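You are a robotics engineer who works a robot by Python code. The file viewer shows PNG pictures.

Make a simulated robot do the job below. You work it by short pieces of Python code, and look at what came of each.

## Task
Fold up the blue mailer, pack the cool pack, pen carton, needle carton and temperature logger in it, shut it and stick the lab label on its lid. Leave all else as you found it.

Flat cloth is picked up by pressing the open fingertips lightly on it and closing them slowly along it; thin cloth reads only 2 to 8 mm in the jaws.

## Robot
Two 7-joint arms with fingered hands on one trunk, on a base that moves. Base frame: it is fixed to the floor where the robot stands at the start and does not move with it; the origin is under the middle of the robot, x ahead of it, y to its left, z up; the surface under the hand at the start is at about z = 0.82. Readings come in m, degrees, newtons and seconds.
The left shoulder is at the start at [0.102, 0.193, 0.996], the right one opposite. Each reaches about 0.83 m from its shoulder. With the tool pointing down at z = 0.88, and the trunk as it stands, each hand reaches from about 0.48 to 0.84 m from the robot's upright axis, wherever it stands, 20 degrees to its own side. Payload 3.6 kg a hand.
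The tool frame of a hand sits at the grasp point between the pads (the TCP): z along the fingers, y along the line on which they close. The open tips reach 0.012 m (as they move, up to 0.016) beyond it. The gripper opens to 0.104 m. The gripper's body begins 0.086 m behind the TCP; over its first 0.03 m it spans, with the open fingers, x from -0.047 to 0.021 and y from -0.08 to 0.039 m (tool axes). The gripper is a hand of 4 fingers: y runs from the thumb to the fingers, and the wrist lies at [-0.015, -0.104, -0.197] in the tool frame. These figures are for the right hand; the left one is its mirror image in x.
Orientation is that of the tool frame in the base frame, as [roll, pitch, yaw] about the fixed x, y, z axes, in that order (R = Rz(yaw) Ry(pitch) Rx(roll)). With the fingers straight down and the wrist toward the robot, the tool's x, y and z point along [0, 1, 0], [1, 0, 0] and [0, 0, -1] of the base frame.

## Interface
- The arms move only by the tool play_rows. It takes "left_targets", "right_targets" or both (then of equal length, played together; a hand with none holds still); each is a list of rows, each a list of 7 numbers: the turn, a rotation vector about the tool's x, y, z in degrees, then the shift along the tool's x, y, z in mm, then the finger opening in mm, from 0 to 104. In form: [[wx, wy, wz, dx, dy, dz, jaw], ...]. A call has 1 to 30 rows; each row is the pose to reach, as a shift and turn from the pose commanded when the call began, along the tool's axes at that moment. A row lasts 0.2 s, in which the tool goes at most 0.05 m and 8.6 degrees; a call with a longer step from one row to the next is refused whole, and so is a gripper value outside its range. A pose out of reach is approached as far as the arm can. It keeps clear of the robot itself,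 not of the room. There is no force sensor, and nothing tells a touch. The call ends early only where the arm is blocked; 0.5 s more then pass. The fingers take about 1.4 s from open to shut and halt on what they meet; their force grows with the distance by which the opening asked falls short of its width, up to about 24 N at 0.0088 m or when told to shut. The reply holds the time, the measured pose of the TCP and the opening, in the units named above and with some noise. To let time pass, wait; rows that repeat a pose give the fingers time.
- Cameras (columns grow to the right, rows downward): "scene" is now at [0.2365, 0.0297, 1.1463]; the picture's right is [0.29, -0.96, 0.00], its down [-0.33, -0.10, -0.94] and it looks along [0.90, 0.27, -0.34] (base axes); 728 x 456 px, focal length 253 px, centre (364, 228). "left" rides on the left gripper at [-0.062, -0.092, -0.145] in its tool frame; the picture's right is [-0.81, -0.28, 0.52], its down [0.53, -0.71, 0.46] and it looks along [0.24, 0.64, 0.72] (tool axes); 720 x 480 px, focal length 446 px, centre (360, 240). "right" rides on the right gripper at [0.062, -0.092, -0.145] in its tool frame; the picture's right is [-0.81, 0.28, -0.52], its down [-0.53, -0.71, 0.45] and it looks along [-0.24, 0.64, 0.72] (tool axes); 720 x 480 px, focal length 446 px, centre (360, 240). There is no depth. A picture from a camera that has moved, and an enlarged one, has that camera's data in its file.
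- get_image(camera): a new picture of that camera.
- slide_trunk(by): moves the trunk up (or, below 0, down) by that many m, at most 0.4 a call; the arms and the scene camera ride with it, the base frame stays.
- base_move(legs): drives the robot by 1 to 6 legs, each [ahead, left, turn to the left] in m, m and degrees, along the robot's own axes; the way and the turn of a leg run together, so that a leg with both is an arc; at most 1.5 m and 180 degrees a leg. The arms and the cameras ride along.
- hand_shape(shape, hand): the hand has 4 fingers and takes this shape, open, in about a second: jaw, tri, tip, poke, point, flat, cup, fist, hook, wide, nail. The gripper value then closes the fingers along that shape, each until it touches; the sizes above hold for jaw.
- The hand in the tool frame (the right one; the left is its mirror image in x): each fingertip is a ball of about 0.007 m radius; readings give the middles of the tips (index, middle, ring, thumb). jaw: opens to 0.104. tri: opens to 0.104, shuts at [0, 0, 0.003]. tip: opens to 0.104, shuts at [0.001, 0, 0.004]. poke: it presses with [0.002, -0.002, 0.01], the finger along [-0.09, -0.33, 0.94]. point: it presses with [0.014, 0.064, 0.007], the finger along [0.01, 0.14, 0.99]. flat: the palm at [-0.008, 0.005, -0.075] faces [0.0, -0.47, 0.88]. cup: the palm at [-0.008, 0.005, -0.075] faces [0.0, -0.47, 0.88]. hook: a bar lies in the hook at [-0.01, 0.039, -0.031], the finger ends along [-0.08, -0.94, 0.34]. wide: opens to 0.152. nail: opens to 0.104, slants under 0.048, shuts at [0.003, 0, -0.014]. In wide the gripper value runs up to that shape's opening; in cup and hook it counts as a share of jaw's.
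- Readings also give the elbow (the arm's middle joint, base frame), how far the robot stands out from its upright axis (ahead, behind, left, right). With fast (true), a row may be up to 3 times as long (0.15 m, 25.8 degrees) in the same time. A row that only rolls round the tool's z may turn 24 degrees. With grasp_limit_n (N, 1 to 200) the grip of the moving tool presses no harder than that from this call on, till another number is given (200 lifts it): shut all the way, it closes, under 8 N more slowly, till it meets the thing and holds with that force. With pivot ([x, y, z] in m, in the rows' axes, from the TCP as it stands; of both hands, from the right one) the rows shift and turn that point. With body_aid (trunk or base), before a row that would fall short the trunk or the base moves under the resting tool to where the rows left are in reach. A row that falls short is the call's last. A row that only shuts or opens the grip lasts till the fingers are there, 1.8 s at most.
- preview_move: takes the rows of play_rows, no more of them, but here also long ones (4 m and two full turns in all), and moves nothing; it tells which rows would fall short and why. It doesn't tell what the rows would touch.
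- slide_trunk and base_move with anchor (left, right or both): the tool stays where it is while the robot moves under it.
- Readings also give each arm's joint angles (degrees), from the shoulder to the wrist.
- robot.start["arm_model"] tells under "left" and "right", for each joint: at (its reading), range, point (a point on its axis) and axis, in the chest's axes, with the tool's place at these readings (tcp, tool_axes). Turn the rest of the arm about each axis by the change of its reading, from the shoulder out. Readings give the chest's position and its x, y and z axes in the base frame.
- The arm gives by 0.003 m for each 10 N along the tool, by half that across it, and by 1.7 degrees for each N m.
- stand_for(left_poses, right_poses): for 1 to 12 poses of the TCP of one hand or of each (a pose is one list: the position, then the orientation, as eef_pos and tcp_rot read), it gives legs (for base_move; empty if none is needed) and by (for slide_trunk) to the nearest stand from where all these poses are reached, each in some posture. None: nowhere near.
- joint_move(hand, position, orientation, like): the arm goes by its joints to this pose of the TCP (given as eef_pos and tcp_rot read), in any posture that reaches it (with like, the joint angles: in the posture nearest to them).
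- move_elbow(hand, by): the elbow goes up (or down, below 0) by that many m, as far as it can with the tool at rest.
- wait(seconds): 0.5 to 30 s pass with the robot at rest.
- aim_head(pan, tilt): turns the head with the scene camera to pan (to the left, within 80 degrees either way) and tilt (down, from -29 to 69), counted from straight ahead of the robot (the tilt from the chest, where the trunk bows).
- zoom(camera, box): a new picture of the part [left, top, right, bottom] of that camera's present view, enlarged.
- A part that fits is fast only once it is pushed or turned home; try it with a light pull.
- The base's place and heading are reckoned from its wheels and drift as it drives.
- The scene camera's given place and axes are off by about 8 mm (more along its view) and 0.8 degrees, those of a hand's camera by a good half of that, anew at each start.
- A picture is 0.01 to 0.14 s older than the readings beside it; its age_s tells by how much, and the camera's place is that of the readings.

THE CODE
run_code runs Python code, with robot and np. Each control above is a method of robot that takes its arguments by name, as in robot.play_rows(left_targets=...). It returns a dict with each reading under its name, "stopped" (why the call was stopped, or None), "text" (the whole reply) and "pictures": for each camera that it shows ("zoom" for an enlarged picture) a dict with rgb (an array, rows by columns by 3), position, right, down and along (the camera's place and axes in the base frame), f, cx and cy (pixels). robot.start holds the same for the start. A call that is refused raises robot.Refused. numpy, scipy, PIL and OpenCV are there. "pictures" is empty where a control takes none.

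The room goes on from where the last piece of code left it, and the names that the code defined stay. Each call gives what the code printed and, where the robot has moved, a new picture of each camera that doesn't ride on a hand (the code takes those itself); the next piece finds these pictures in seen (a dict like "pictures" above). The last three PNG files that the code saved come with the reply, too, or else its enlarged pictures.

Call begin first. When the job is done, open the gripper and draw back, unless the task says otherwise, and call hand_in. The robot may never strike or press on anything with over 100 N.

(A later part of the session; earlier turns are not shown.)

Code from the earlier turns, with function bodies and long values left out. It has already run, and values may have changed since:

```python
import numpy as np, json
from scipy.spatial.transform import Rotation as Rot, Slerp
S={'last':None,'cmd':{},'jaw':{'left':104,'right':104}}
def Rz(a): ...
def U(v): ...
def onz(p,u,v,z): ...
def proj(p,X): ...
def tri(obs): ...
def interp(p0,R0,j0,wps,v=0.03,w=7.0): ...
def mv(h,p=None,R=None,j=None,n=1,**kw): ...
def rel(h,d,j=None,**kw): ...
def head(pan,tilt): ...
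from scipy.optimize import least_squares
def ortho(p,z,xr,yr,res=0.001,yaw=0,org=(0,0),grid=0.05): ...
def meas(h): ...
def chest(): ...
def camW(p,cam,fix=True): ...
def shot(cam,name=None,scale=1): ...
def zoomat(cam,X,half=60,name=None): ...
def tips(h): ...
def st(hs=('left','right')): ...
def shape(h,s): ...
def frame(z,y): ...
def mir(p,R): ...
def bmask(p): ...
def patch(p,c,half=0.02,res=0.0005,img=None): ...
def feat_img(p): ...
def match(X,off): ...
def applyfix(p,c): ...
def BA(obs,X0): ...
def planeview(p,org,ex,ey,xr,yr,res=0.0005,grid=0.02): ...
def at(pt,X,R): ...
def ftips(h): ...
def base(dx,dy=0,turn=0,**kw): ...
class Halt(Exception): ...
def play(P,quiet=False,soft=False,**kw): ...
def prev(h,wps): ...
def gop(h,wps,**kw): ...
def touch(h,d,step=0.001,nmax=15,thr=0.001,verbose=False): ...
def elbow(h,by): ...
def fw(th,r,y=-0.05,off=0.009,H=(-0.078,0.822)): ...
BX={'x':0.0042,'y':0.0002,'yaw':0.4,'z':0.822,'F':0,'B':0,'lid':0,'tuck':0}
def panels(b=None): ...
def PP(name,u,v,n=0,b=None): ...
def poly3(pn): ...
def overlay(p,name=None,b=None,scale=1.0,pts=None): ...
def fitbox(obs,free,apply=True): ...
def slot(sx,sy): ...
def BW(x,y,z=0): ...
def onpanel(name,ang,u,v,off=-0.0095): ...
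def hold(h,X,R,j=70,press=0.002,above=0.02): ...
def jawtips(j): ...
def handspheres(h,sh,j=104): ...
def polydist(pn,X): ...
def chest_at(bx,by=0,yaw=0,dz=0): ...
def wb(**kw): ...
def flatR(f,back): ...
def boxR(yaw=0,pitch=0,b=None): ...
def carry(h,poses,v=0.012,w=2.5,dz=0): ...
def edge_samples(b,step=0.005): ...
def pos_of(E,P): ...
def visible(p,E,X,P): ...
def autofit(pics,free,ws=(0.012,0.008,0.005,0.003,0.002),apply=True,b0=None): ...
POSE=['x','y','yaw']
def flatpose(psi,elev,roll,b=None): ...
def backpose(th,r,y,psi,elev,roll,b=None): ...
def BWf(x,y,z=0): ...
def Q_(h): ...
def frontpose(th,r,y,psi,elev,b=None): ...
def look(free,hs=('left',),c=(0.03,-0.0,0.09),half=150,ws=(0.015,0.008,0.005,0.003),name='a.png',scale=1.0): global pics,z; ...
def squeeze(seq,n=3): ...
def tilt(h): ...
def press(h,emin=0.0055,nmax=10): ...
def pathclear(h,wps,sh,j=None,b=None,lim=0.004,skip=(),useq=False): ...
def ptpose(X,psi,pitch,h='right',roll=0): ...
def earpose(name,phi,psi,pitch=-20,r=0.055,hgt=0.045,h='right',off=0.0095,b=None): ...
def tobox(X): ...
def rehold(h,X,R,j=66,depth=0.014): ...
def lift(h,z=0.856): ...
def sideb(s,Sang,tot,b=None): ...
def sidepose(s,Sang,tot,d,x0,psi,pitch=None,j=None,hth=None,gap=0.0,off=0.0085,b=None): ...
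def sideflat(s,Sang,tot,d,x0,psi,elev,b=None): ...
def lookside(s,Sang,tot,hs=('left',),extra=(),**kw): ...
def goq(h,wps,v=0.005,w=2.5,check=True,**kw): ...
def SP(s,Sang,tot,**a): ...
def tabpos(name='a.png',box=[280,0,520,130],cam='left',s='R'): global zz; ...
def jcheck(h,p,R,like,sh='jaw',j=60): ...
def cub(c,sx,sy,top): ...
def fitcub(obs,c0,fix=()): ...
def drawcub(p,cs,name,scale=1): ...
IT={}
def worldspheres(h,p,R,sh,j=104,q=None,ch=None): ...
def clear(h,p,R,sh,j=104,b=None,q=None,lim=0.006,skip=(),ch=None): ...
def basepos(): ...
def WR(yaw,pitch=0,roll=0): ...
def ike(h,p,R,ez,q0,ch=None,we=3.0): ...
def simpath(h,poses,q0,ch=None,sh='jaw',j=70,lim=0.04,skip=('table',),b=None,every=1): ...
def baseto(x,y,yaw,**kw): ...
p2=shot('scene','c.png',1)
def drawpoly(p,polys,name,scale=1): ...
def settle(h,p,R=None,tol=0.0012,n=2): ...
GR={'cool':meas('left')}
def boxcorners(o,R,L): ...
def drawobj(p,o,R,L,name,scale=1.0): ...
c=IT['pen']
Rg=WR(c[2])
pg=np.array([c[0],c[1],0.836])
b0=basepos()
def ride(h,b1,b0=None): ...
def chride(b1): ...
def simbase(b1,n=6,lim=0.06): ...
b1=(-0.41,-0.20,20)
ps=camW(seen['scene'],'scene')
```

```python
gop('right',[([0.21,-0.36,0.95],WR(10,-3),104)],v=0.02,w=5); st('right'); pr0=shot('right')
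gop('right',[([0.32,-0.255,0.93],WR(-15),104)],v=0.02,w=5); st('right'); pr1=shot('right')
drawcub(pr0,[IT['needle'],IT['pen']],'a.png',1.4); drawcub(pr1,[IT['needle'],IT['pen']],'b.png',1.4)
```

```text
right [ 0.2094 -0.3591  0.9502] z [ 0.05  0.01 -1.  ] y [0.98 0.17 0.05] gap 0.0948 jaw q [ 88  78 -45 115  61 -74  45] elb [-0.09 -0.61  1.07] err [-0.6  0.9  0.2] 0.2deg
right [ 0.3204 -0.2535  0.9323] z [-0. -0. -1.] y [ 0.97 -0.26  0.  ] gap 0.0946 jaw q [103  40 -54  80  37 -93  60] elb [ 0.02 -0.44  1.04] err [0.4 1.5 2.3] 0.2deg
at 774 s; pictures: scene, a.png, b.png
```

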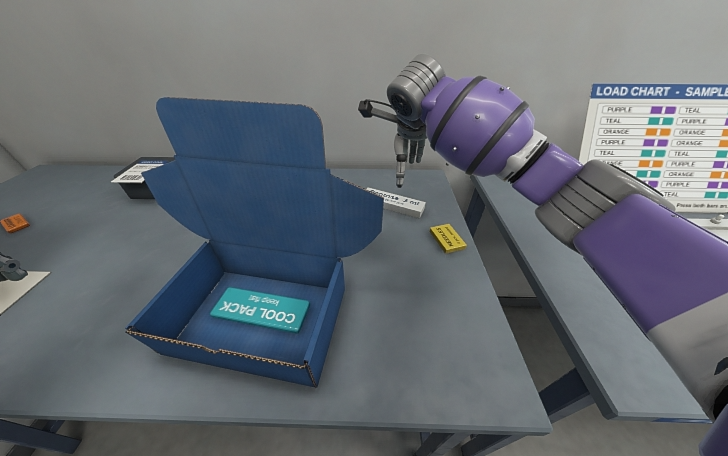

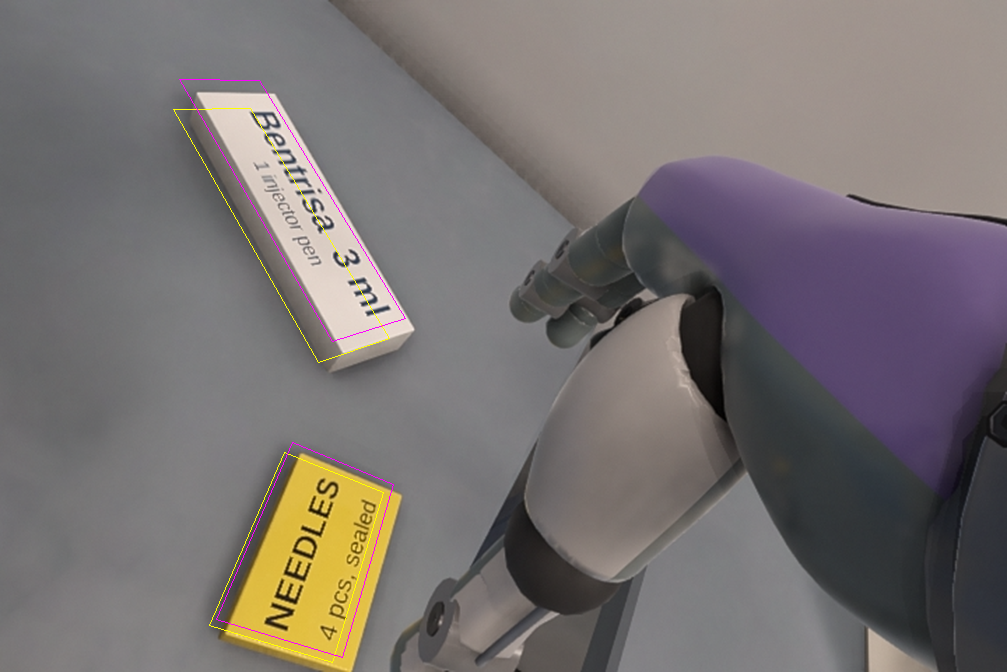

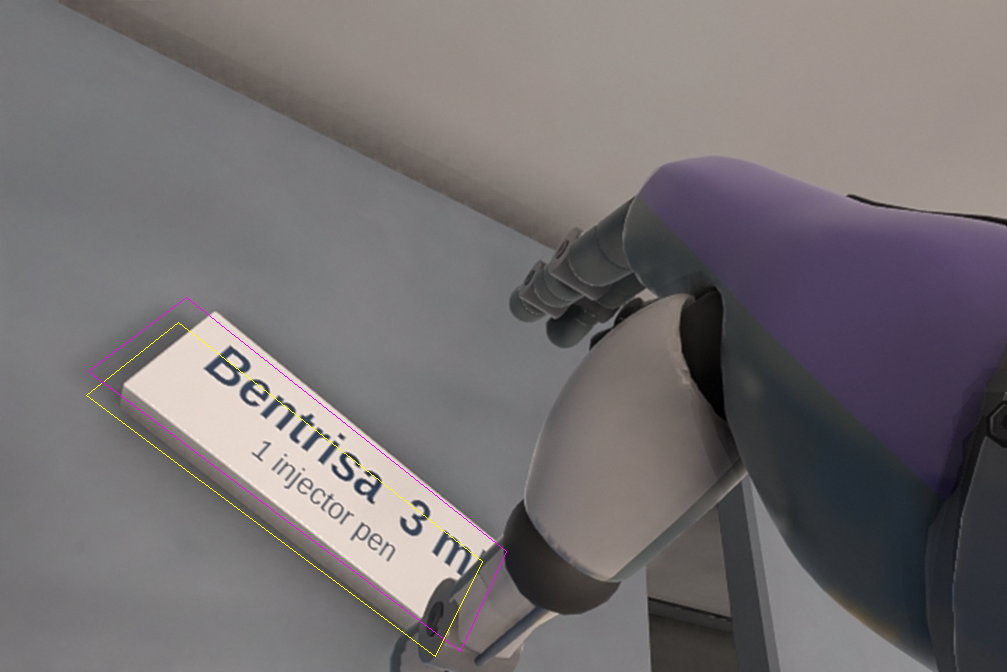

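```python
s=1/1.4
def o_(p,k,u,v): return (p,k,(u*s,v*s))
IT['pen']=fitcub([o_(pr0,(-1,1,1),197,93),o_(pr0,(1,1,1),275,94),o_(pr0,(1,-1,1),414,329),o_(pr0,(-1,-1,1),343,352),o_(pr0,(-1,-1,0),330,372),o_(pr1,(-1,1,1),124,385),o_(pr1,(1,1,1),215,311),o_(pr1,(-1,1,0),121,407)],IT['pen'])
IT['needle']=fitcub([o_(pr0,(1,1,1),301,454),o_(pr0,(1,-1,1),401,495),o_(pr0,(-1,1,1),225,633),o_(pr0,(-1,-1,1),352,671)],IT['needle'],fix=(5,))
c=IT['pen']; Rg=WR(c[2],-1); pg=np.array([c[0],c[1],0.836])+Rz(c[2])@[0,0.005,0]
gop('right',[(pg+[0,0,0.04],Rg,70)],v=0.02,w=5); settle('right',pg+[0,0,0.04]); st('right'); print(tips('right'))
drawcub(shot('right'),[IT['pen']],'a.png',1.3)
```

```text
[  0.3308  -0.2348 -24.7239   0.044    0.1634   0.0216] res 1.0
[ 0.1991 -0.3499 16.8356  0.0739  0.0493  0.0122] res 0.4
right [ 0.3333 -0.2293  0.8756] z [ 0.02 -0.   -1.  ] y [ 0.91 -0.41  0.02] gap 0.0702 jaw q [100  32 -56  71  29 -91  70] elb [ 0.03 -0.4   1.02] err [-0.6  1.9  0.5] 0.3deg
[[ 0.3737 -0.2414  0.8726]
 [ 0.3668 -0.2561  0.8722]
 [ 0.3606 -0.2726  0.8761]
 [ 0.294  -0.2116  0.8717]]
at 778 s; pictures: scene, a.png
```

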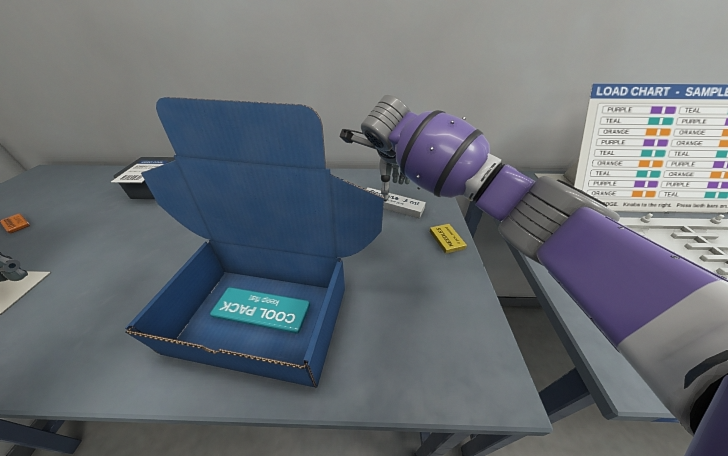

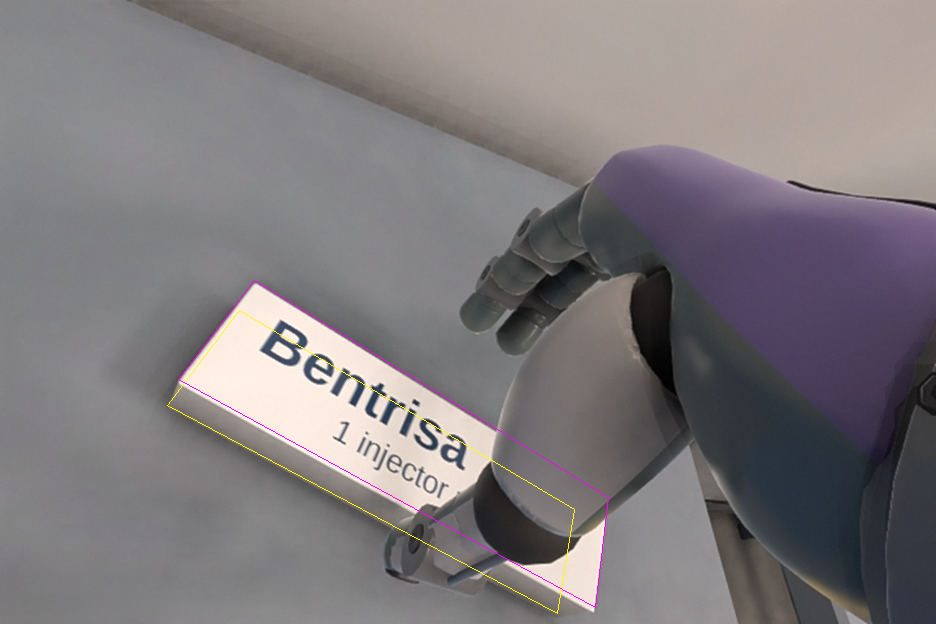

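```python
rel('right',[0,0,-0.04],j=62,v=0.008); settle('right',pg); st('right')
mv('right',j=0,grasp_limit_n=10); st('right'); print(tips('right'))
GR['pen']=meas('right')
rel('right',[0,0,0.05],v=0.01); st('right')
pg_,Rg_=GR['pen']; c=IT['pen']; o=np.array([c[0],c[1],0.821+c[5]/2]); INH=(Rg_.T@(o-pg_),Rg_.T@Rz(c[2])); L=c[3:]
p_,R_=meas('right'); drawobj(shot('right'),p_+R_@INH[0],R_@INH[1],L,'b.png',1.3); print(INH[0])
```

```text
right [ 0.3323 -0.2284  0.8363] z [ 0.02 -0.   -1.  ] y [ 0.91 -0.41  0.02] gap 0.062 jaw q [ 97  32 -58  70  28 -87  73] elb [ 0.02 -0.4   1.  ] err [-1.   1.7 -0.9] 0.3deg
right [ 0.3323 -0.2284  0.8364] z [ 0.02 -0.01 -1.  ] y [ 0.91 -0.41  0.02] gap 0.0401 jaw q [ 97  32 -58  70  28 -87  73] elb [ 0.02 -0.4   1.  ] err [-1.   1.7 -0.8] 0.2deg
[[ 0.3589 -0.2337  0.8326]
 [ 0.3504 -0.2493  0.834 ]
 [ 0.3433 -0.2649  0.8372]
 [ 0.3061 -0.2154  0.8333]]
right [ 0.3363 -0.2305  0.8879] z [ 0.02 -0.   -1.  ] y [ 0.91 -0.41  0.02] gap 0.0388 jaw q [102  32 -56  71  29 -92  70] elb [ 0.03 -0.4   1.02] err [ 3.  -0.3  0.7] 0.3deg
[-0.0064  0.0011  0.0046]
at 784 s; pictures: scene, b.png
```

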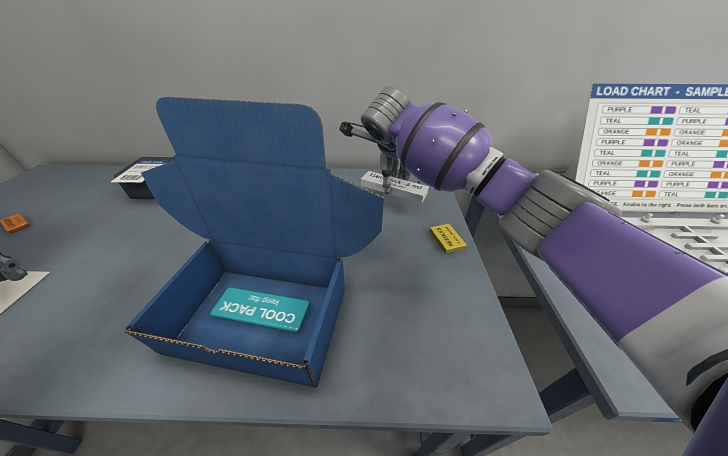

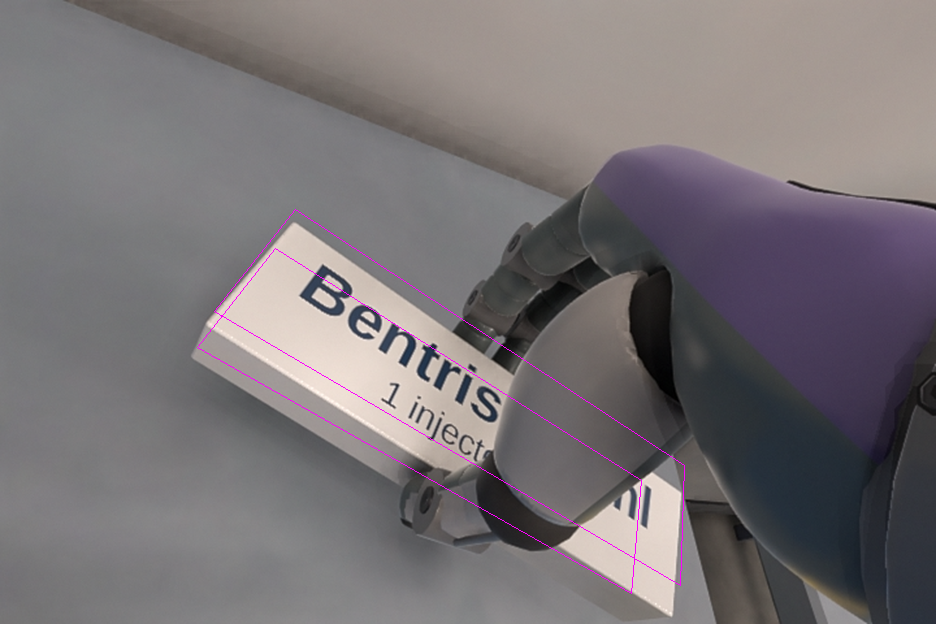

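```python
gop('right',[([0.28,-0.31,0.93],WR(-10,-1),0),([0.17,-0.335,0.955],WR(10,-1),0)],v=0.02,w=4); st('right')
b2=(-0.60,-0.04,-3); simbase(b2,n=5,lim=0.07)
baseto(*b2); st()
head(0,42); look(POSE,hs=(),name=None)
pr=shot('right'); p_,R_=meas('right'); drawobj(pr,p_+R_@INH[0],R_@INH[1],L,'b.png',1.3)
```

```text
right [ 0.1704 -0.3338  0.9543] z [ 0.02  0.01 -1.  ] y [0.98 0.17 0.02] gap 0.0388 jaw q [ 90  77 -45 123  61 -82  52] elb [-0.08 -0.6   1.07] err [ 0.4  1.2 -0.7] 0.3deg
[-0.41 -0.2  20.2 ] [([-0.07, 0.26, 0.98], {}), ([0.17, -0.33, 0.95], {})]
[-0.46 -0.16 14.4 ] [([-0.08, 0.26, 0.98], {}), ([0.11, -0.35, 0.95], {})]
[-0.5  -0.12  8.6 ] [([-0.08, 0.26, 0.98], {}), ([0.04, -0.37, 0.95], {})]
[-0.55 -0.08  2.8 ] [([-0.09, 0.26, 0.98], {}), ([-0.04, -0.38, 0.95], {})]
[-0.6  -0.04 -3.  ] [([-0.11, 0.25, 0.98], {}), ([-0.12, -0.39, 0.95], {})]
base at [-0.5988 -0.0393] -3.200000000000001  None
left [-0.1064  0.2489  0.9793] z [ 0.19 -0.08 -0.98] y [ 0.9  -0.38  0.2 ] gap 0.0643 tri q [ 36  72  18 126  76 -70  12] elb [-0.46  0.45  1.02] err [0. 0. 0.] 0.0deg
right [-0.1179 -0.3913  0.9536] z [ 0.02 -0.   -1.  ] y [ 0.97 -0.23  0.02] gap 0.0383 jaw q [ 90  76 -45 123  61 -82  52] elb [-0.45 -0.54  1.07] err [0. 0. 0.] 0.0deg
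head [0.1, 42.1] 
fit {'x': -0.0012, 'y': 0.0118, 'yaw': -9.5} sd [0.1 0.1 0. ] n 749 med 0.17
at 790 s; pictures: scene, b.png
```

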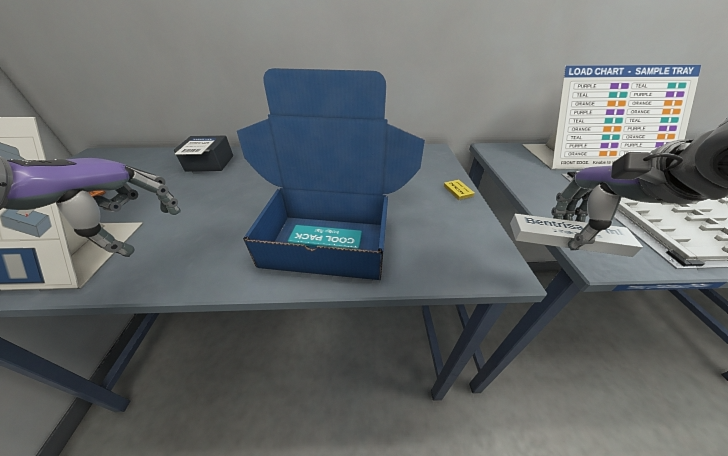

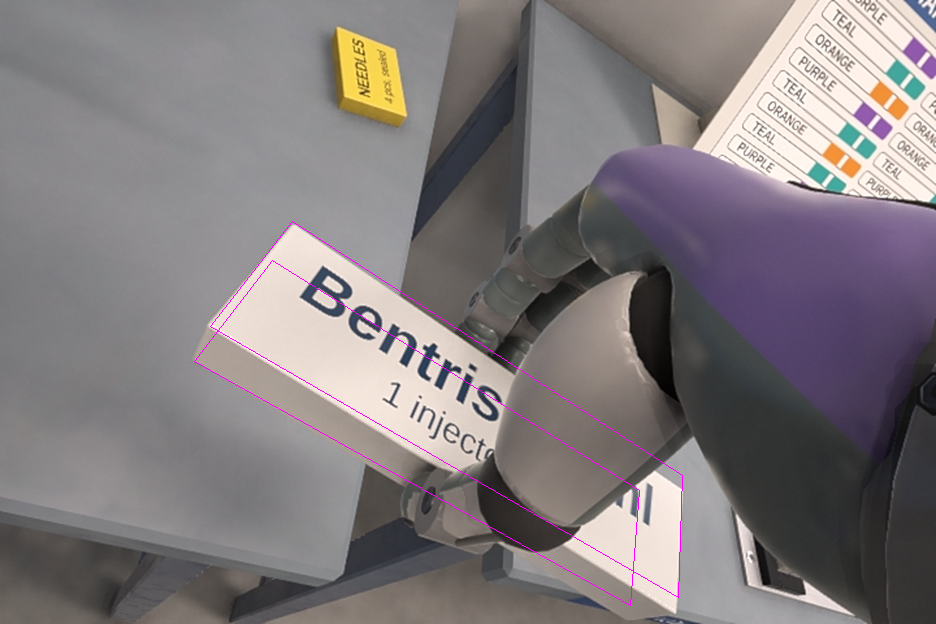

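```python
src='''
def fitin(h,pic,obs,INH,L,pose=None):
    p_,R_=pose or meas(h); L=np.array(L)
    def mk(x): return INH[0]+x[:3]*0.001,Rot.from_rotvec(np.radians(x[3:])).as_matrix()@INH[1]
    def f(x):
        o,R=mk(x); return np.concatenate([proj(pic,p_+R_@(o+R@(np.array(k)*L/2)))-np.array(uv) for k,uv in obs]+[x*np.array([.1,.1,.5,.5,.5,.1])])
    s=least_squares(f,np.zeros(6)); print('in hand',s.x.round(1),'res',np.abs(s.fun[:-6]).max().round(1)); return mk(s.x)
def placepose(INH,o,Ro):
    R=Ro@INH[1].T; return o-R@INH[0],R
'''
open('lib11.py','a').write(src); exec(src)
INH=fitin('right',pr,[(k,np.array(uv)/1.3) for k,uv in [((-1,1,1),(208,325)),((1,1,1),(293,223)),((-1,-1,1),(676,612)),((1,-1,1),(682,485)),((-1,1,-1),(194,357))]],INH,L)
pp,Rp=placepose(INH,BW(0.013,0,0.026),Rz(BX['yaw'])); print(tobox(pp),Rp.round(2))
gop('right',[([-0.08,-0.22,0.965],Rp,0),(BW(-0.02,-0.06,0.135),Rp,0)],v=0.025,w=4); pr=shot('right'); st('right')
autofit([pr,zoomat('scene',BW(0.03,0,0.09),150)],POSE,ws=(0.008,0.005,0.003))
ortho(pr,0.837,(-0.09,0.09),(-0.13,0.13),res=0.0003,yaw=BX['yaw'],org=(BX['x'],BX['y']),grid=0.02).save('a.png'); overlay(pr,'b.png')
```

```text
in hand [ 0.3 -1.6  0.6 -0.5 -0.4  1.8] res 1.4
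[0.0132 0.0061 0.0312] [[ 0.13  0.99  0.01]
 [ 0.99 -0.13  0.01]
 [ 0.01  0.01 -1.  ]]
right [-0.0321 -0.0423  0.9587] z [ 0.01  0.   -1.  ] y [ 0.99 -0.13  0.01] gap 0.037 jaw q [ 109   13  -64   98   40 -105   71] elb [-0.23 -0.3   1.04] err [-1.3  1.7  1.7] 0.2deg
fit {'x': -0.0009, 'y': 0.0113, 'yaw': -9.7} sd [0.1 0.1 0. ] n 772 med 0.26
at 794 s; pictures: scene, a.png, b.png
```

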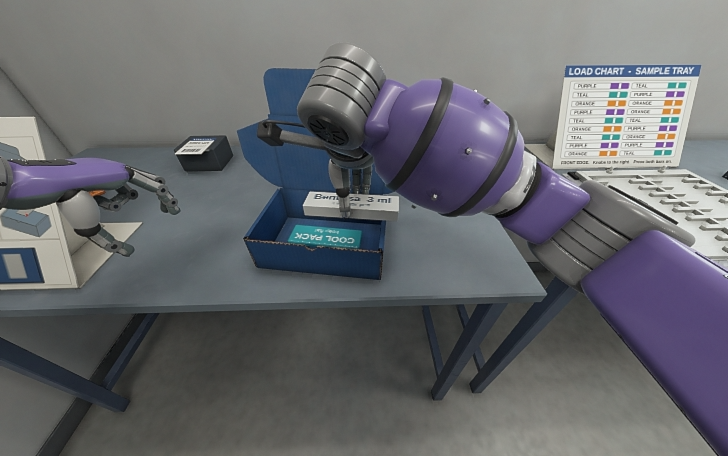

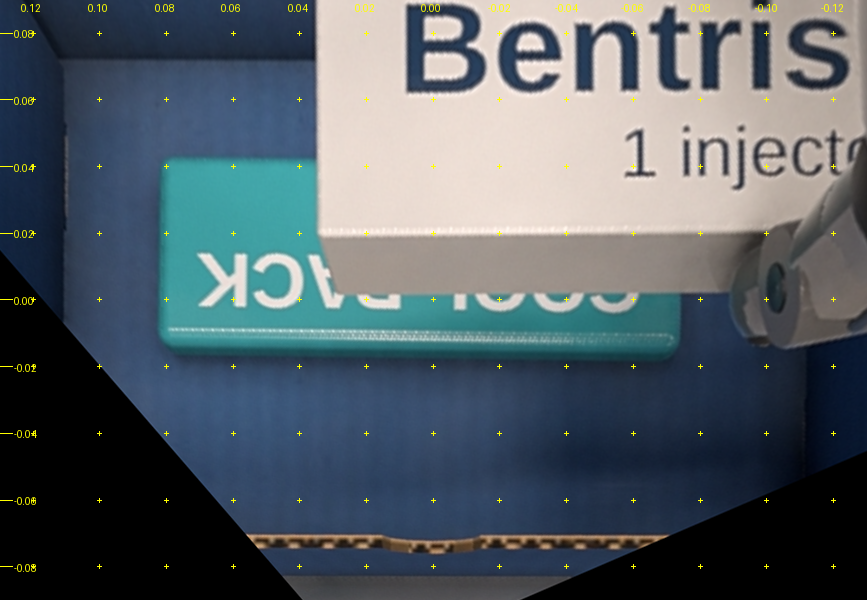

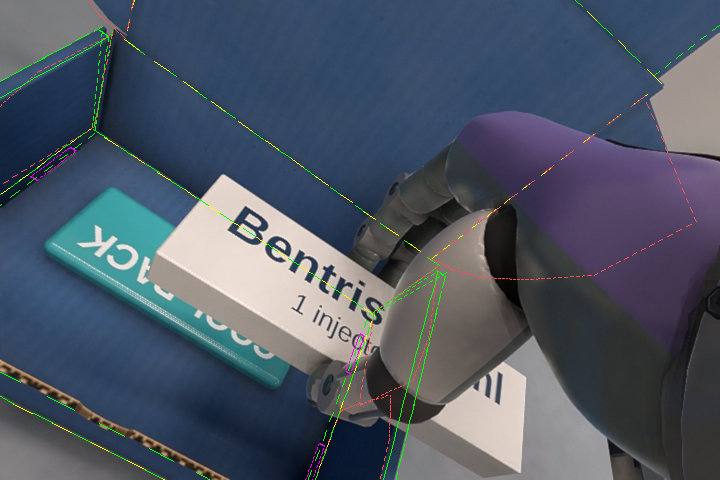

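```python
pp,Rp=placepose(INH,BW(0.014,0.002,0.027),Rz(BX['yaw']))
gop('right',[(pp+[-0.005,0,0.09],Rp,0),(pp+[0,0,0.012],Rp,0)],v=0.015); settle('right',pp+[0,0,0.012]); st('right')
pr=shot('right'); p_,R_=meas('right'); drawobj(pr,p_+R_@INH[0],R_@INH[1],L,'b.png',1.3); z=zoomat('scene',BW(0,0,0.05),70,'a.png'); print(ftips('right'))
```

```text
right [0.0137 0.0161 0.8664] z [ 0.01  0.01 -1.  ] y [ 0.99 -0.14  0.01] gap 0.037 jaw q [108   3 -78  78  37 -88  75] elb [-0.23 -0.24  1.04] err [-0.5  0.4  1.6] 0.2deg
[[ 0.0062  0.0249  0.0042]
 [-0.0112  0.0243  0.0029]
 [-0.0271  0.0256  0.    ]
 [ 0.0004 -0.0292  0.0026]]
at 797 s; pictures: scene, b.png, a.png
```

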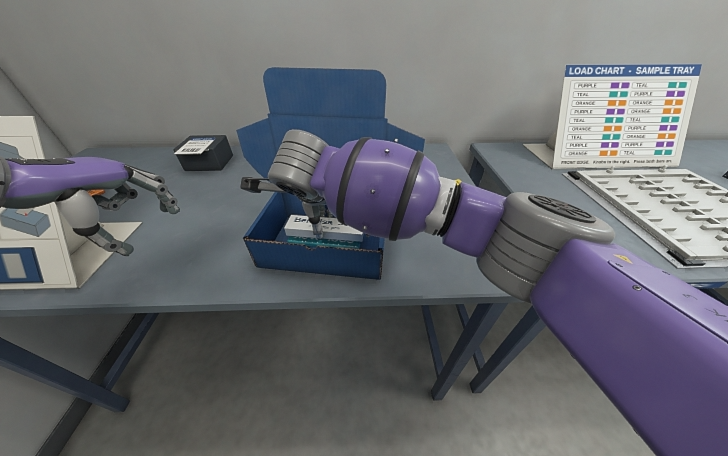

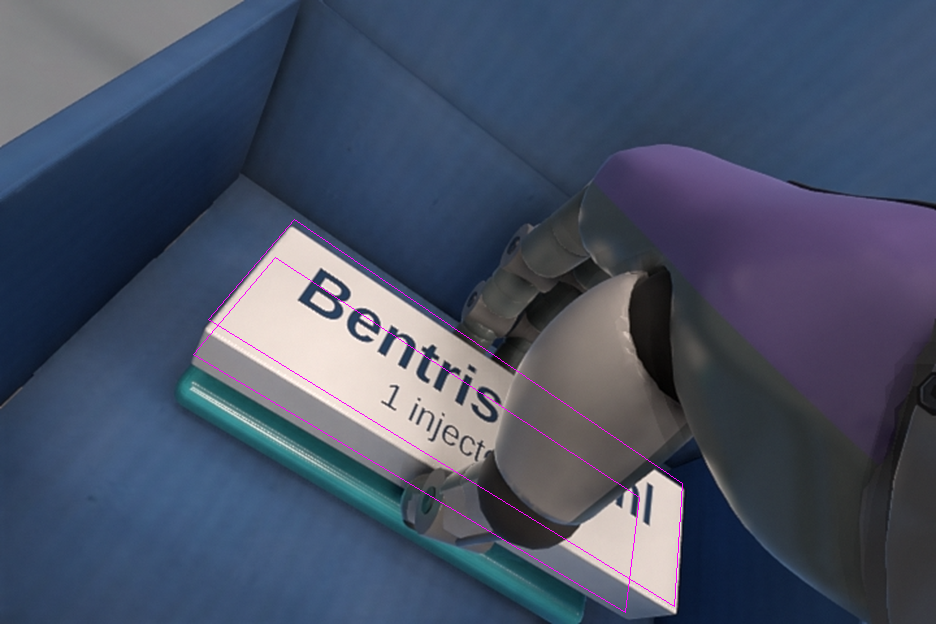

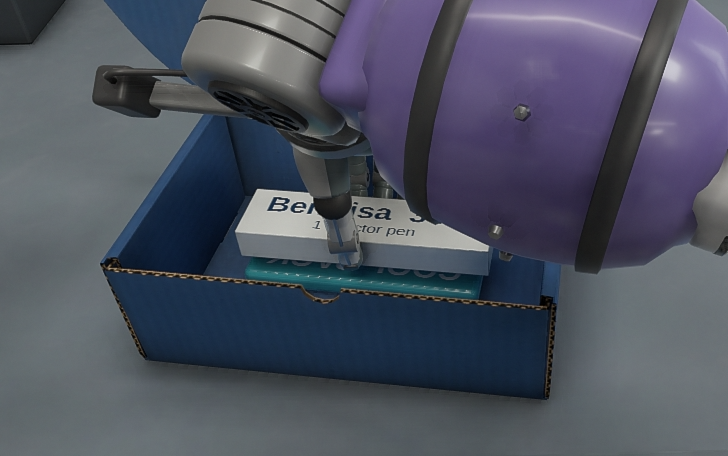

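```python
rel('right',[0.002,0,-0.0125],v=0.004); st('right')
mv('right',j=56); st('right')
gop('right',[(S['cmd']['right'][0]+[-0.002,0,0.03],None,56),(BW(-0.02,-0.03,0.135),boxR(0,-5),56)],v=0.012)
pr=shot('right')
ortho(pr,0.859,(-0.09,0.09),(-0.13,0.13),res=0.0003,yaw=BX['yaw'],org=(BX['x'],BX['y']),grid=0.02).save('b.png')
gop('right',[([-0.08,-0.22,0.97],boxR(0,-5),80),([-0.10,-0.38,0.96],WR(-10,-3),104)],v=0.03); st('right')
z=zoomat('scene',BW(0,0,0.05),70,'a.png')
```

```text
right [0.0178 0.0173 0.8547] z [ 0.01  0.01 -1.  ] y [ 0.99 -0.14  0.01] gap 0.0373 jaw q [107   3 -78  76  36 -86  75] elb [-0.22 -0.24  1.03] err [1.6 1.6 2.4] 0.2deg
right [0.0177 0.0172 0.855 ] z [ 0.01  0.01 -1.  ] y [ 0.99 -0.14  0.01] gap 0.0565 jaw q [107   3 -78  77  36 -86  75] elb [-0.22 -0.24  1.03] err [1.5 1.5 2.7] 0.2deg
right [-0.1002 -0.3787  0.96  ] z [ 0.05 -0.   -1.  ] y [ 0.98 -0.17  0.05] gap 0.1036 jaw q [105  76 -60 121  62 -77  51] elb [-0.44 -0.54  1.08] err [-0.2  1.3  0. ] 0.3deg
at 805 s; pictures: scene, b.png, a.png
```

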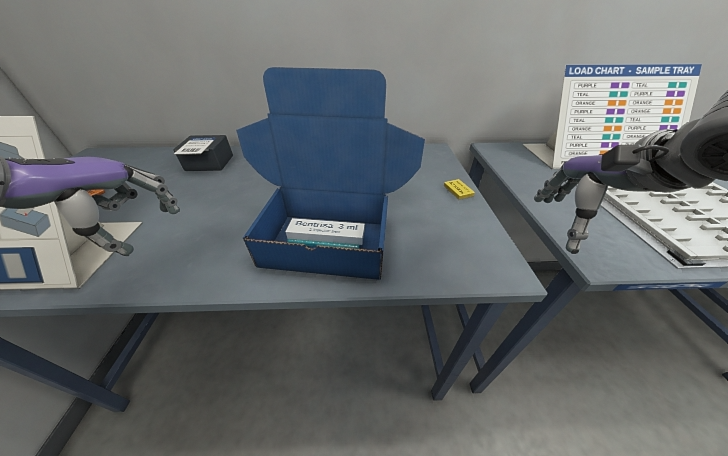

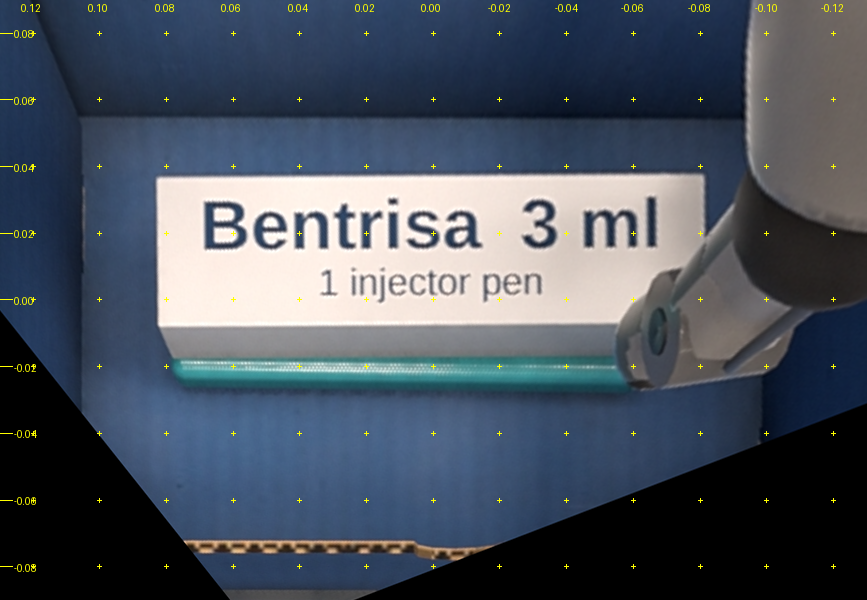

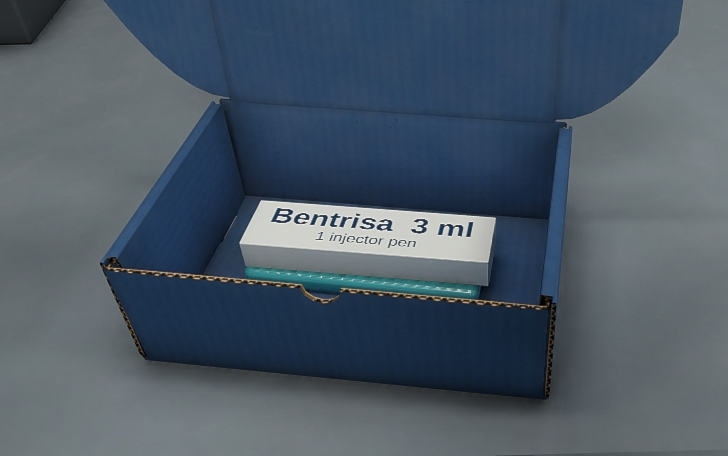

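```python
shape('right','tri')
simbase(b1,n=4,lim=0.06)
baseto(*b1); head(-20,45)
gop('right',[([0.19,-0.38,0.93],WR(45,0),90)],v=0.02,w=5); st('right'); pr0=shot('right')
z=zoomat('scene',[0.2,-0.35,0.83],35)
drawcub(pr0,[IT['needle']],'a.png',1.4); drawcub(z,[IT['needle']],'b.png',1)
```

```text
right tri [[0.0083, 0.058, 0.0033], [-0.0087, 0.0591, 0.0035], [-0.0252, -0.007, -0.0532], [-0.0003, -0.0587, 0.002]] 0.1018 
[-0.6  -0.04 -3.2 ] [([-0.11, 0.25, 0.98], {}), ([-0.1, -0.38, 0.96], {})]
[-0.54 -0.09  4.53] [([-0.09, 0.26, 0.98], {}), ([0.0, -0.36, 0.96], {})]
[-0.47 -0.15 12.27] [([-0.08, 0.26, 0.98], {}), ([0.1, -0.34, 0.96], {})]
[-0.41 -0.2  20.  ] [([-0.07, 0.26, 0.98], {}), ([0.18, -0.32, 0.96], {})]
base at [-0.4079 -0.1994] 19.9  None
head [-19.9, 45.0] 
right [ 0.1907 -0.3817  0.9304] z [ 0.    0.01 -1.  ] y [0.71 0.71 0.01] gap 0.0921 tri q [ 98  86 -60 106  94 -58  -6] elb [-0.11 -0.63  1.1 ] err [ 0.7 -1.7  0.4] 0.4deg
at 812 s; pictures: scene, a.png, b.png
```

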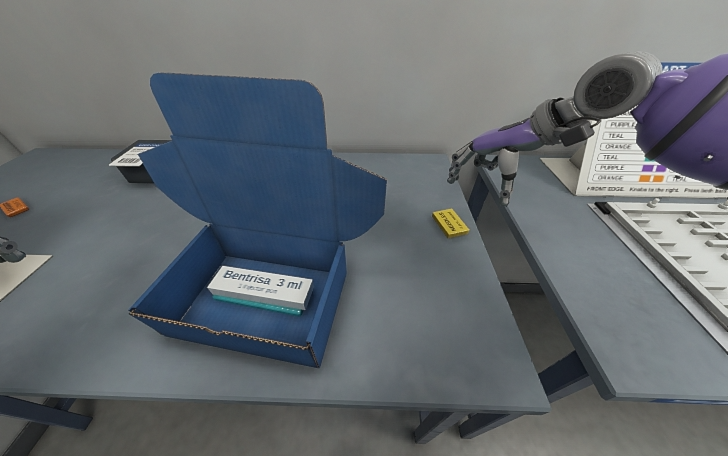

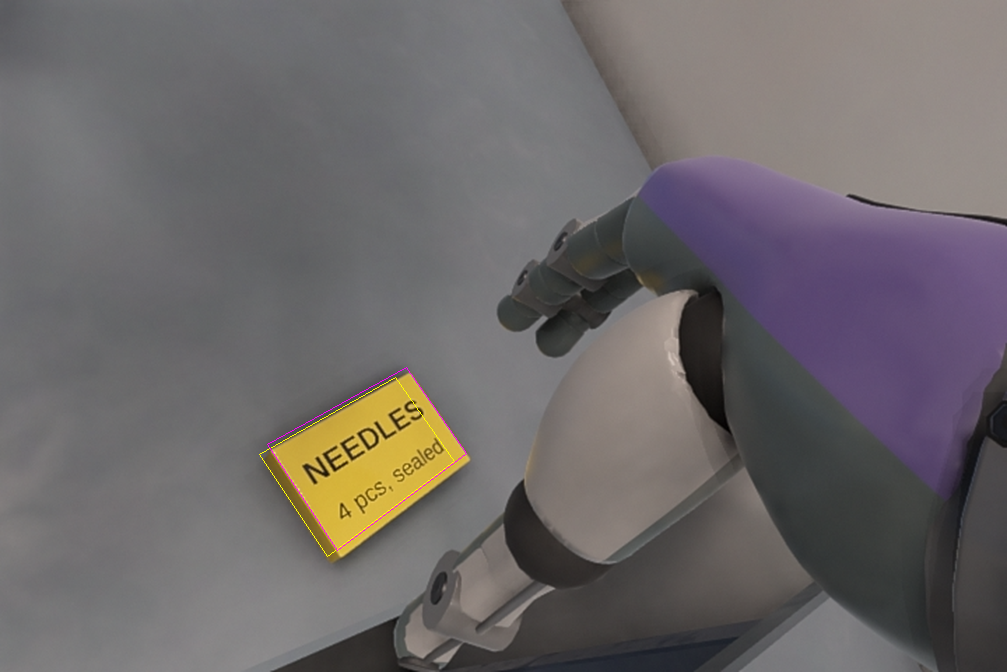

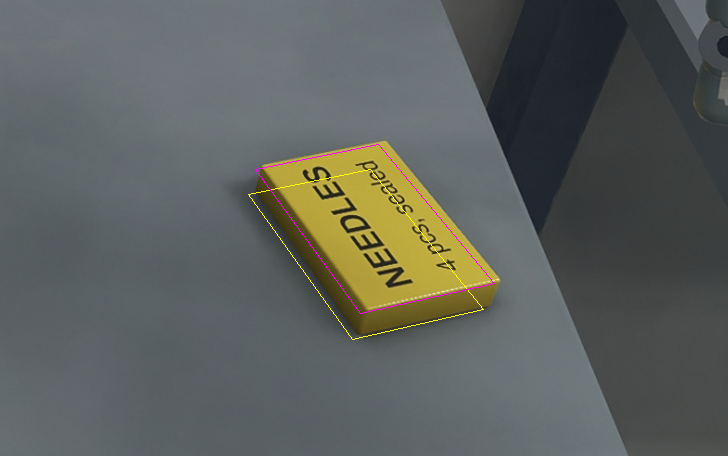

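```python
IT['needle'][:2]+=[0.0005,-0.002]; c=IT['needle']; Rg=WR(c[2]+90,-1.5); pg=np.array([c[0],c[1],0.8325])
gop('right',[(pg+[0,0,0.045],Rg,72)],v=0.02,w=6); st('right')
gop('right',[(pg+[0,0,0.012],Rg,68)],v=0.008); settle('right',pg+[0,0,0.012])
rel('right',[0,0,-0.012],v=0.004); st('right'); print(tips('right'))
z=zoomat('scene',[0.2,-0.35,0.84],35,'a.png')
```

```text
right [ 0.199  -0.3512  0.8762] z [-0.01  0.03 -1.  ] y [-0.29  0.96  0.03] gap 0.0735 tri q [100  64 -61  72 116 -88 -80] elb [-0.03 -0.55  1.05] err [-0.6  0.7 -1.3] 0.5deg
right [ 0.1982 -0.3528  0.8333] z [-0.01  0.03 -1.  ] y [-0.29  0.96  0.03] gap 0.0689 tri q [ 95  63 -61  71 116 -84 -84] elb [-0.03 -0.55  1.04] err [-1.  -0.3 -1.1] 0.4deg
[[ 0.1789 -0.3159  0.8309]
 [ 0.1941 -0.3103  0.8307]
 [ 0.2252 -0.3538  0.8878]
 [ 0.2101 -0.3922  0.8289]]
at 818 s; pictures: scene, a.png
```

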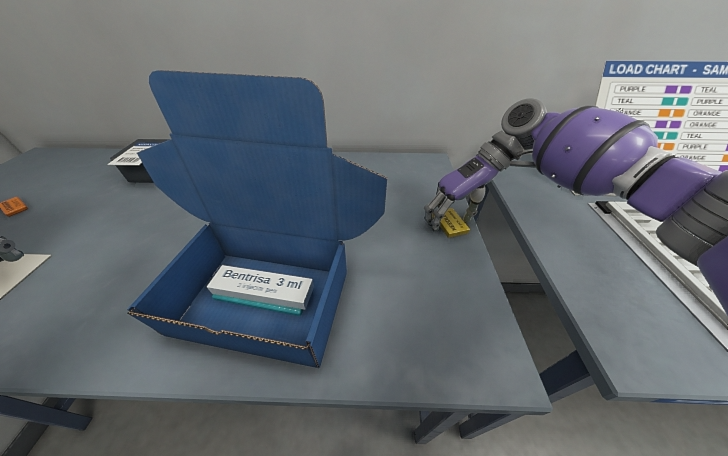

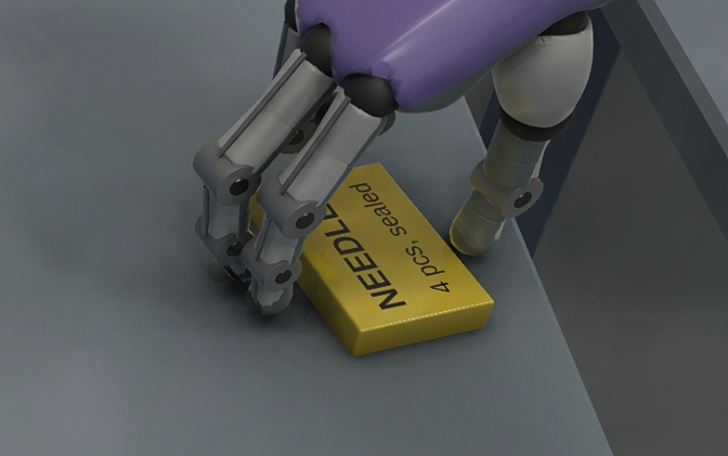

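```python
mv('right',S['cmd']['right'][0]+[0,0.001,-0.0012],WR(c[2]+90,-0.7)); print(tips('right'))
mv('right',j=0,grasp_limit_n=8); st('right'); print(tips('right'))
GR['needle']=meas('right')
rel('right',[0,0.003,0.035],v=0.008); st('right')
pg_,Rg_=GR['needle']; o=np.array([c[0],c[1],0.821+c[5]/2]); INH=(Rg_.T@(o-pg_),Rg_.T@Rz(c[2])); L=c[3:]
z=zoomat('scene',meas('right')[0],35); p_,R_=meas('right'); drawobj(z,p_+R_@INH[0],R_@INH[1],L,'a.png',1); print(INH[0])
```

```text
[[ 0.1793 -0.3142  0.8294]
 [ 0.1944 -0.3087  0.8293]
 [ 0.2249 -0.3512  0.8875]
 [ 0.2105 -0.3906  0.8291]]
right [ 0.1984 -0.3513  0.8328] z [-0.    0.01 -1.  ] y [-0.29  0.96  0.01] gap 0.046 tri q [ 95  63 -62  72 115 -84 -83] elb [-0.03 -0.55  1.04] err [-0.8  0.2 -0.4] 0.1deg
[[ 0.1815 -0.326   0.8293]
 [ 0.198  -0.3216  0.8295]
 [ 0.2248 -0.3514  0.8875]
 [ 0.2081 -0.3838  0.8291]]
right [ 0.1985 -0.3479  0.8674] z [-0.    0.01 -1.  ] y [-0.29  0.96  0.01] gap 0.0443 tri q [ 98  63 -60  73 114 -87 -80] elb [-0.03 -0.55  1.05] err [-0.7  0.6 -0.8] 0.1deg
[-0.001  -0.0011  0.0057]
at 821 s; pictures: scene, a.png
```

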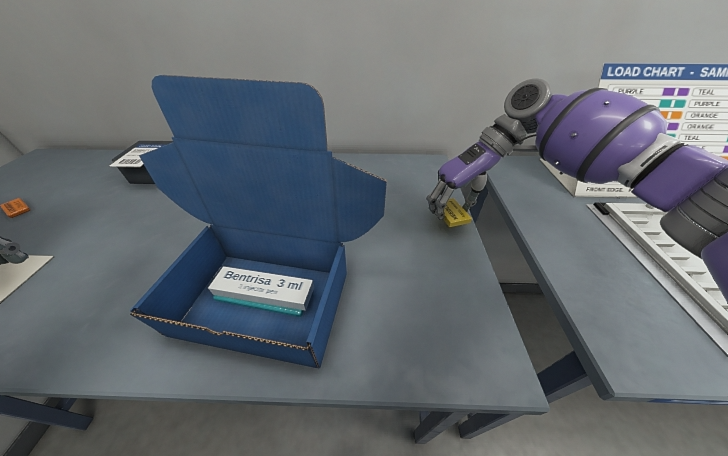

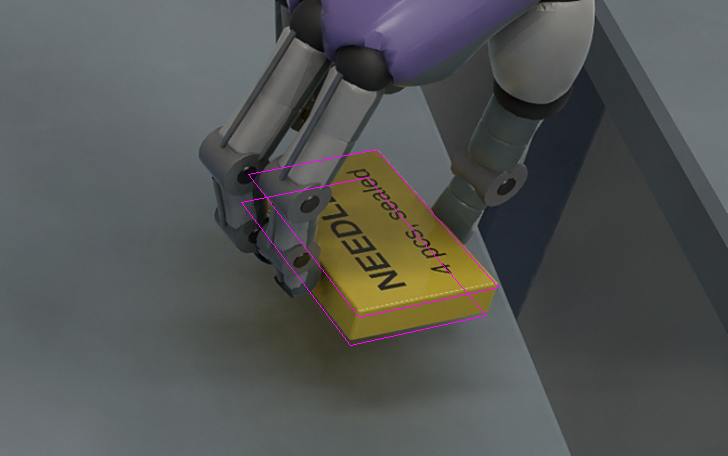

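```python
gop('right',[([0.20,-0.31,0.90],WR(70,-0.7),0),([0.20,-0.30,0.95],WR(15,-0.7),0)],v=0.02,w=5); st('right')
simbase(b2,n=4,lim=0.05)
baseto(*b2); head(0,42); look(POSE,hs=(),name=None); st('right')
Rp=boxR(0,-0.7)
gop('right',[([-0.06,-0.20,0.96],Rp,0),(BW(-0.01,-0.05,0.125),Rp,0)],v=0.025,w=4); st('right')
pr=shot('right'); p_,R_=meas('right'); drawobj(pr,p_+R_@INH[0],R_@INH[1],L,'b.png',1.3)
autofit([pr,zoomat('scene',BW(0.03,0,0.09),150)],POSE,ws=(0.008,0.005,0.003))
ortho(pr,0.859,(-0.09,0.09),(-0.13,0.13),res=0.0003,yaw=BX['yaw'],org=(BX['x'],BX['y']),grid=0.02).save('a.png')
```

```text
right [ 0.2    -0.3001  0.9492] z [ 0.01  0.01 -1.  ] y [0.97 0.26 0.01] gap 0.0443 tri q [106  72 -62 116  63 -78  49] elb [-0.05 -0.58  1.08] err [-0.  -0.1 -0.8] 0.3deg
[-0.41 -0.2  19.9 ] [([-0.07, 0.26, 0.98], {}), ([0.2, -0.3, 0.95], {})]
[-0.47 -0.15 12.27] [([-0.08, 0.26, 0.98], {}), ([0.12, -0.33, 0.95], {})]
[-0.54 -0.09  4.63] [([-0.09, 0.26, 0.98], {}), ([0.02, -0.35, 0.95], {})]
[-0.6  -0.04 -3.  ] [([-0.11, 0.25, 0.98], {}), ([-0.08, -0.37, 0.95], {})]
base at [-0.5974 -0.0377] -2.8000000000000007  None
head [-0.1, 41.9] 
fit {'x': 0.0026, 'y': 0.0109, 'yaw': -9.9} sd [0.1 0.1 0. ] n 748 med 0.18
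right [-0.0819 -0.3658  0.9495] z [ 0.01  0.   -1.  ] y [ 0.99 -0.14  0.01] gap 0.0431 tri q [106  71 -62 116  63 -78  49] elb [-0.42 -0.53  1.08] err [-0.  -0.1 -0.3] 0.0deg
right [-0.0165 -0.0358  0.9469] z [ 0.01 -0.   -1.  ] y [ 0.99 -0.17  0.01] gap 0.0437 tri q [115  14 -74  94  46 -99  77] elb [-0.23 -0.3   1.07] err [-0.7  0.8 -0.1] 0.3deg
fit {'x': 0.0025, 'y': 0.0105, 'yaw': -10.1} sd [0.1 0.1 0. ] n 800 med 0.23
at 833 s; pictures: scene, b.png, a.png
```

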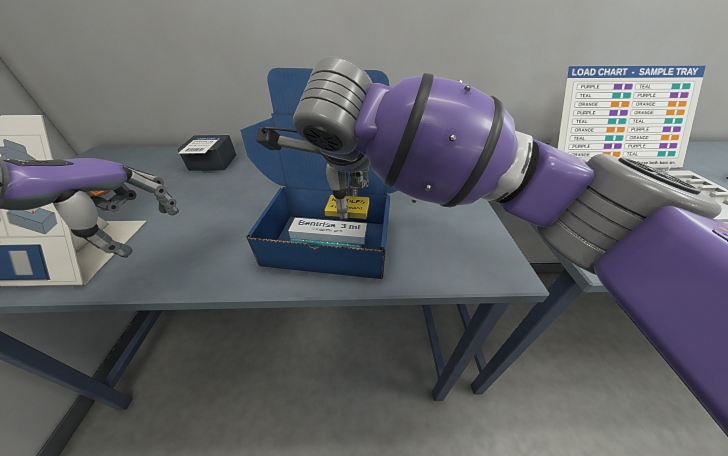

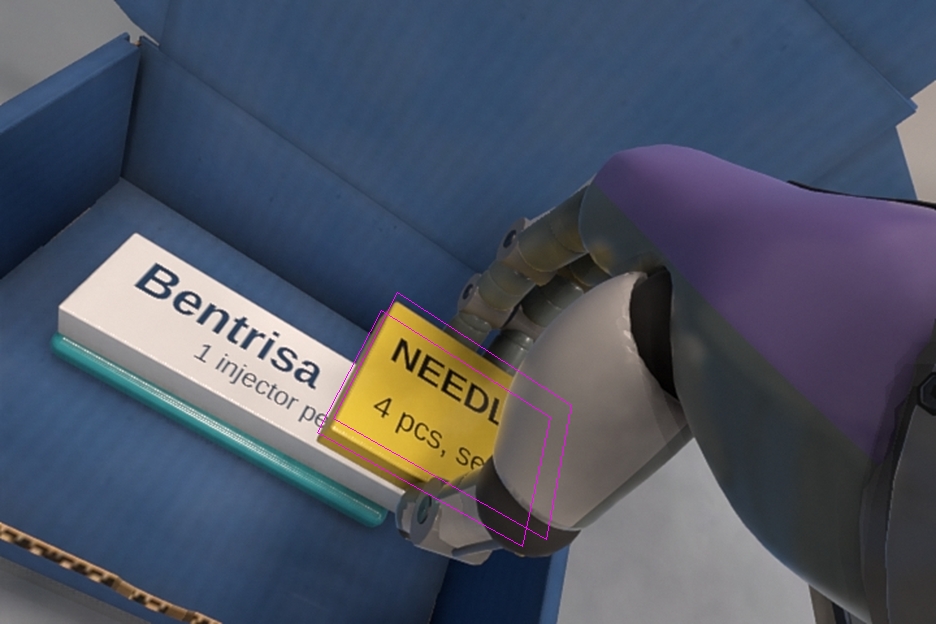

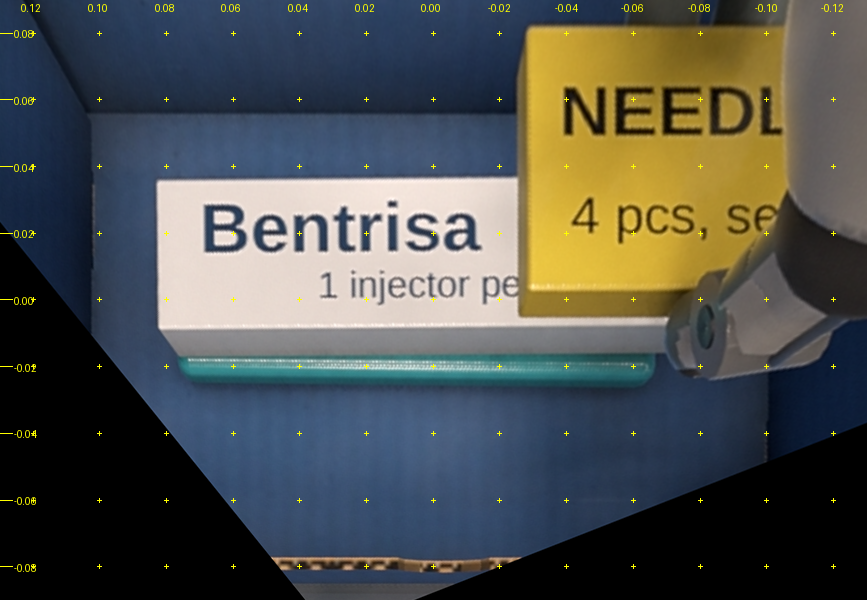

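```python
Rp=boxR(0,-0.7); pp=BW(0.0175,-0.039,0.0495)
print(clear('right',pp,Rp,'jaw',60,lim=0.02,skip=('table','base')))
gop('right',[(pp+[0,0,0.012],Rp,0)],v=0.012); settle('right',pp+[0,0,0.012])
rel('right',[0,0,-0.0125],v=0.004); st('right')
mv('right',j=60); st('right')
gop('right',[(S['cmd']['right'][0]+[-0.002,0,0.02],None,60),(BW(-0.02,-0.03,0.135),boxR(0,-5),60)],v=0.012)
pr=shot('right')
ortho(pr,0.871,(-0.09,0.09),(-0.13,0.13),res=0.0003,yaw=BX['yaw'],org=(BX['x'],BX['y']),grid=0.02).save('b.png')
gop('right',[([-0.08,-0.22,0.98],boxR(0,-5),80),([-0.10,-0.3,1.0],WR(0,-8),80)],v=0.03); st('right')
z=zoomat('scene',BW(0,0,0.05),70,'a.png')
```

```text
{'lid:middle': 9, 'B:middle': 10, 'lid:ring': 11, 'B:ring': 13, 'lid:index': 13, 'B:index': 14, 'B:ringtip': 19, 'B:middletip': 20}
right [ 0.0136 -0.0319  0.8708] z [ 0.01 -0.   -1.  ] y [ 0.98 -0.18  0.01] gap 0.0434 tri q [109  12 -78  85  39 -89  76] elb [-0.23 -0.28  1.03] err [ 0.7 -0.9 -0.2] 0.0deg
right [ 0.0136 -0.032   0.8704] z [ 0.01 -0.   -1.  ] y [ 0.98 -0.18  0.01] gap 0.0606 tri q [109  12 -78  85  39 -89  76] elb [-0.23 -0.28  1.03] err [ 0.7 -1.  -0.6] 0.0deg
right [-0.0978 -0.3001  0.9998] z [ 0.14  0.   -0.99] y [ 0.99 -0.    0.14] gap 0.0811 tri q [108  69 -58 127  62 -81  52] elb [-0.41 -0.52  1.09] err [ 2.2 -0.1 -0.2] 0.1deg
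at 841 s; pictures: scene, b.png, a.png
```

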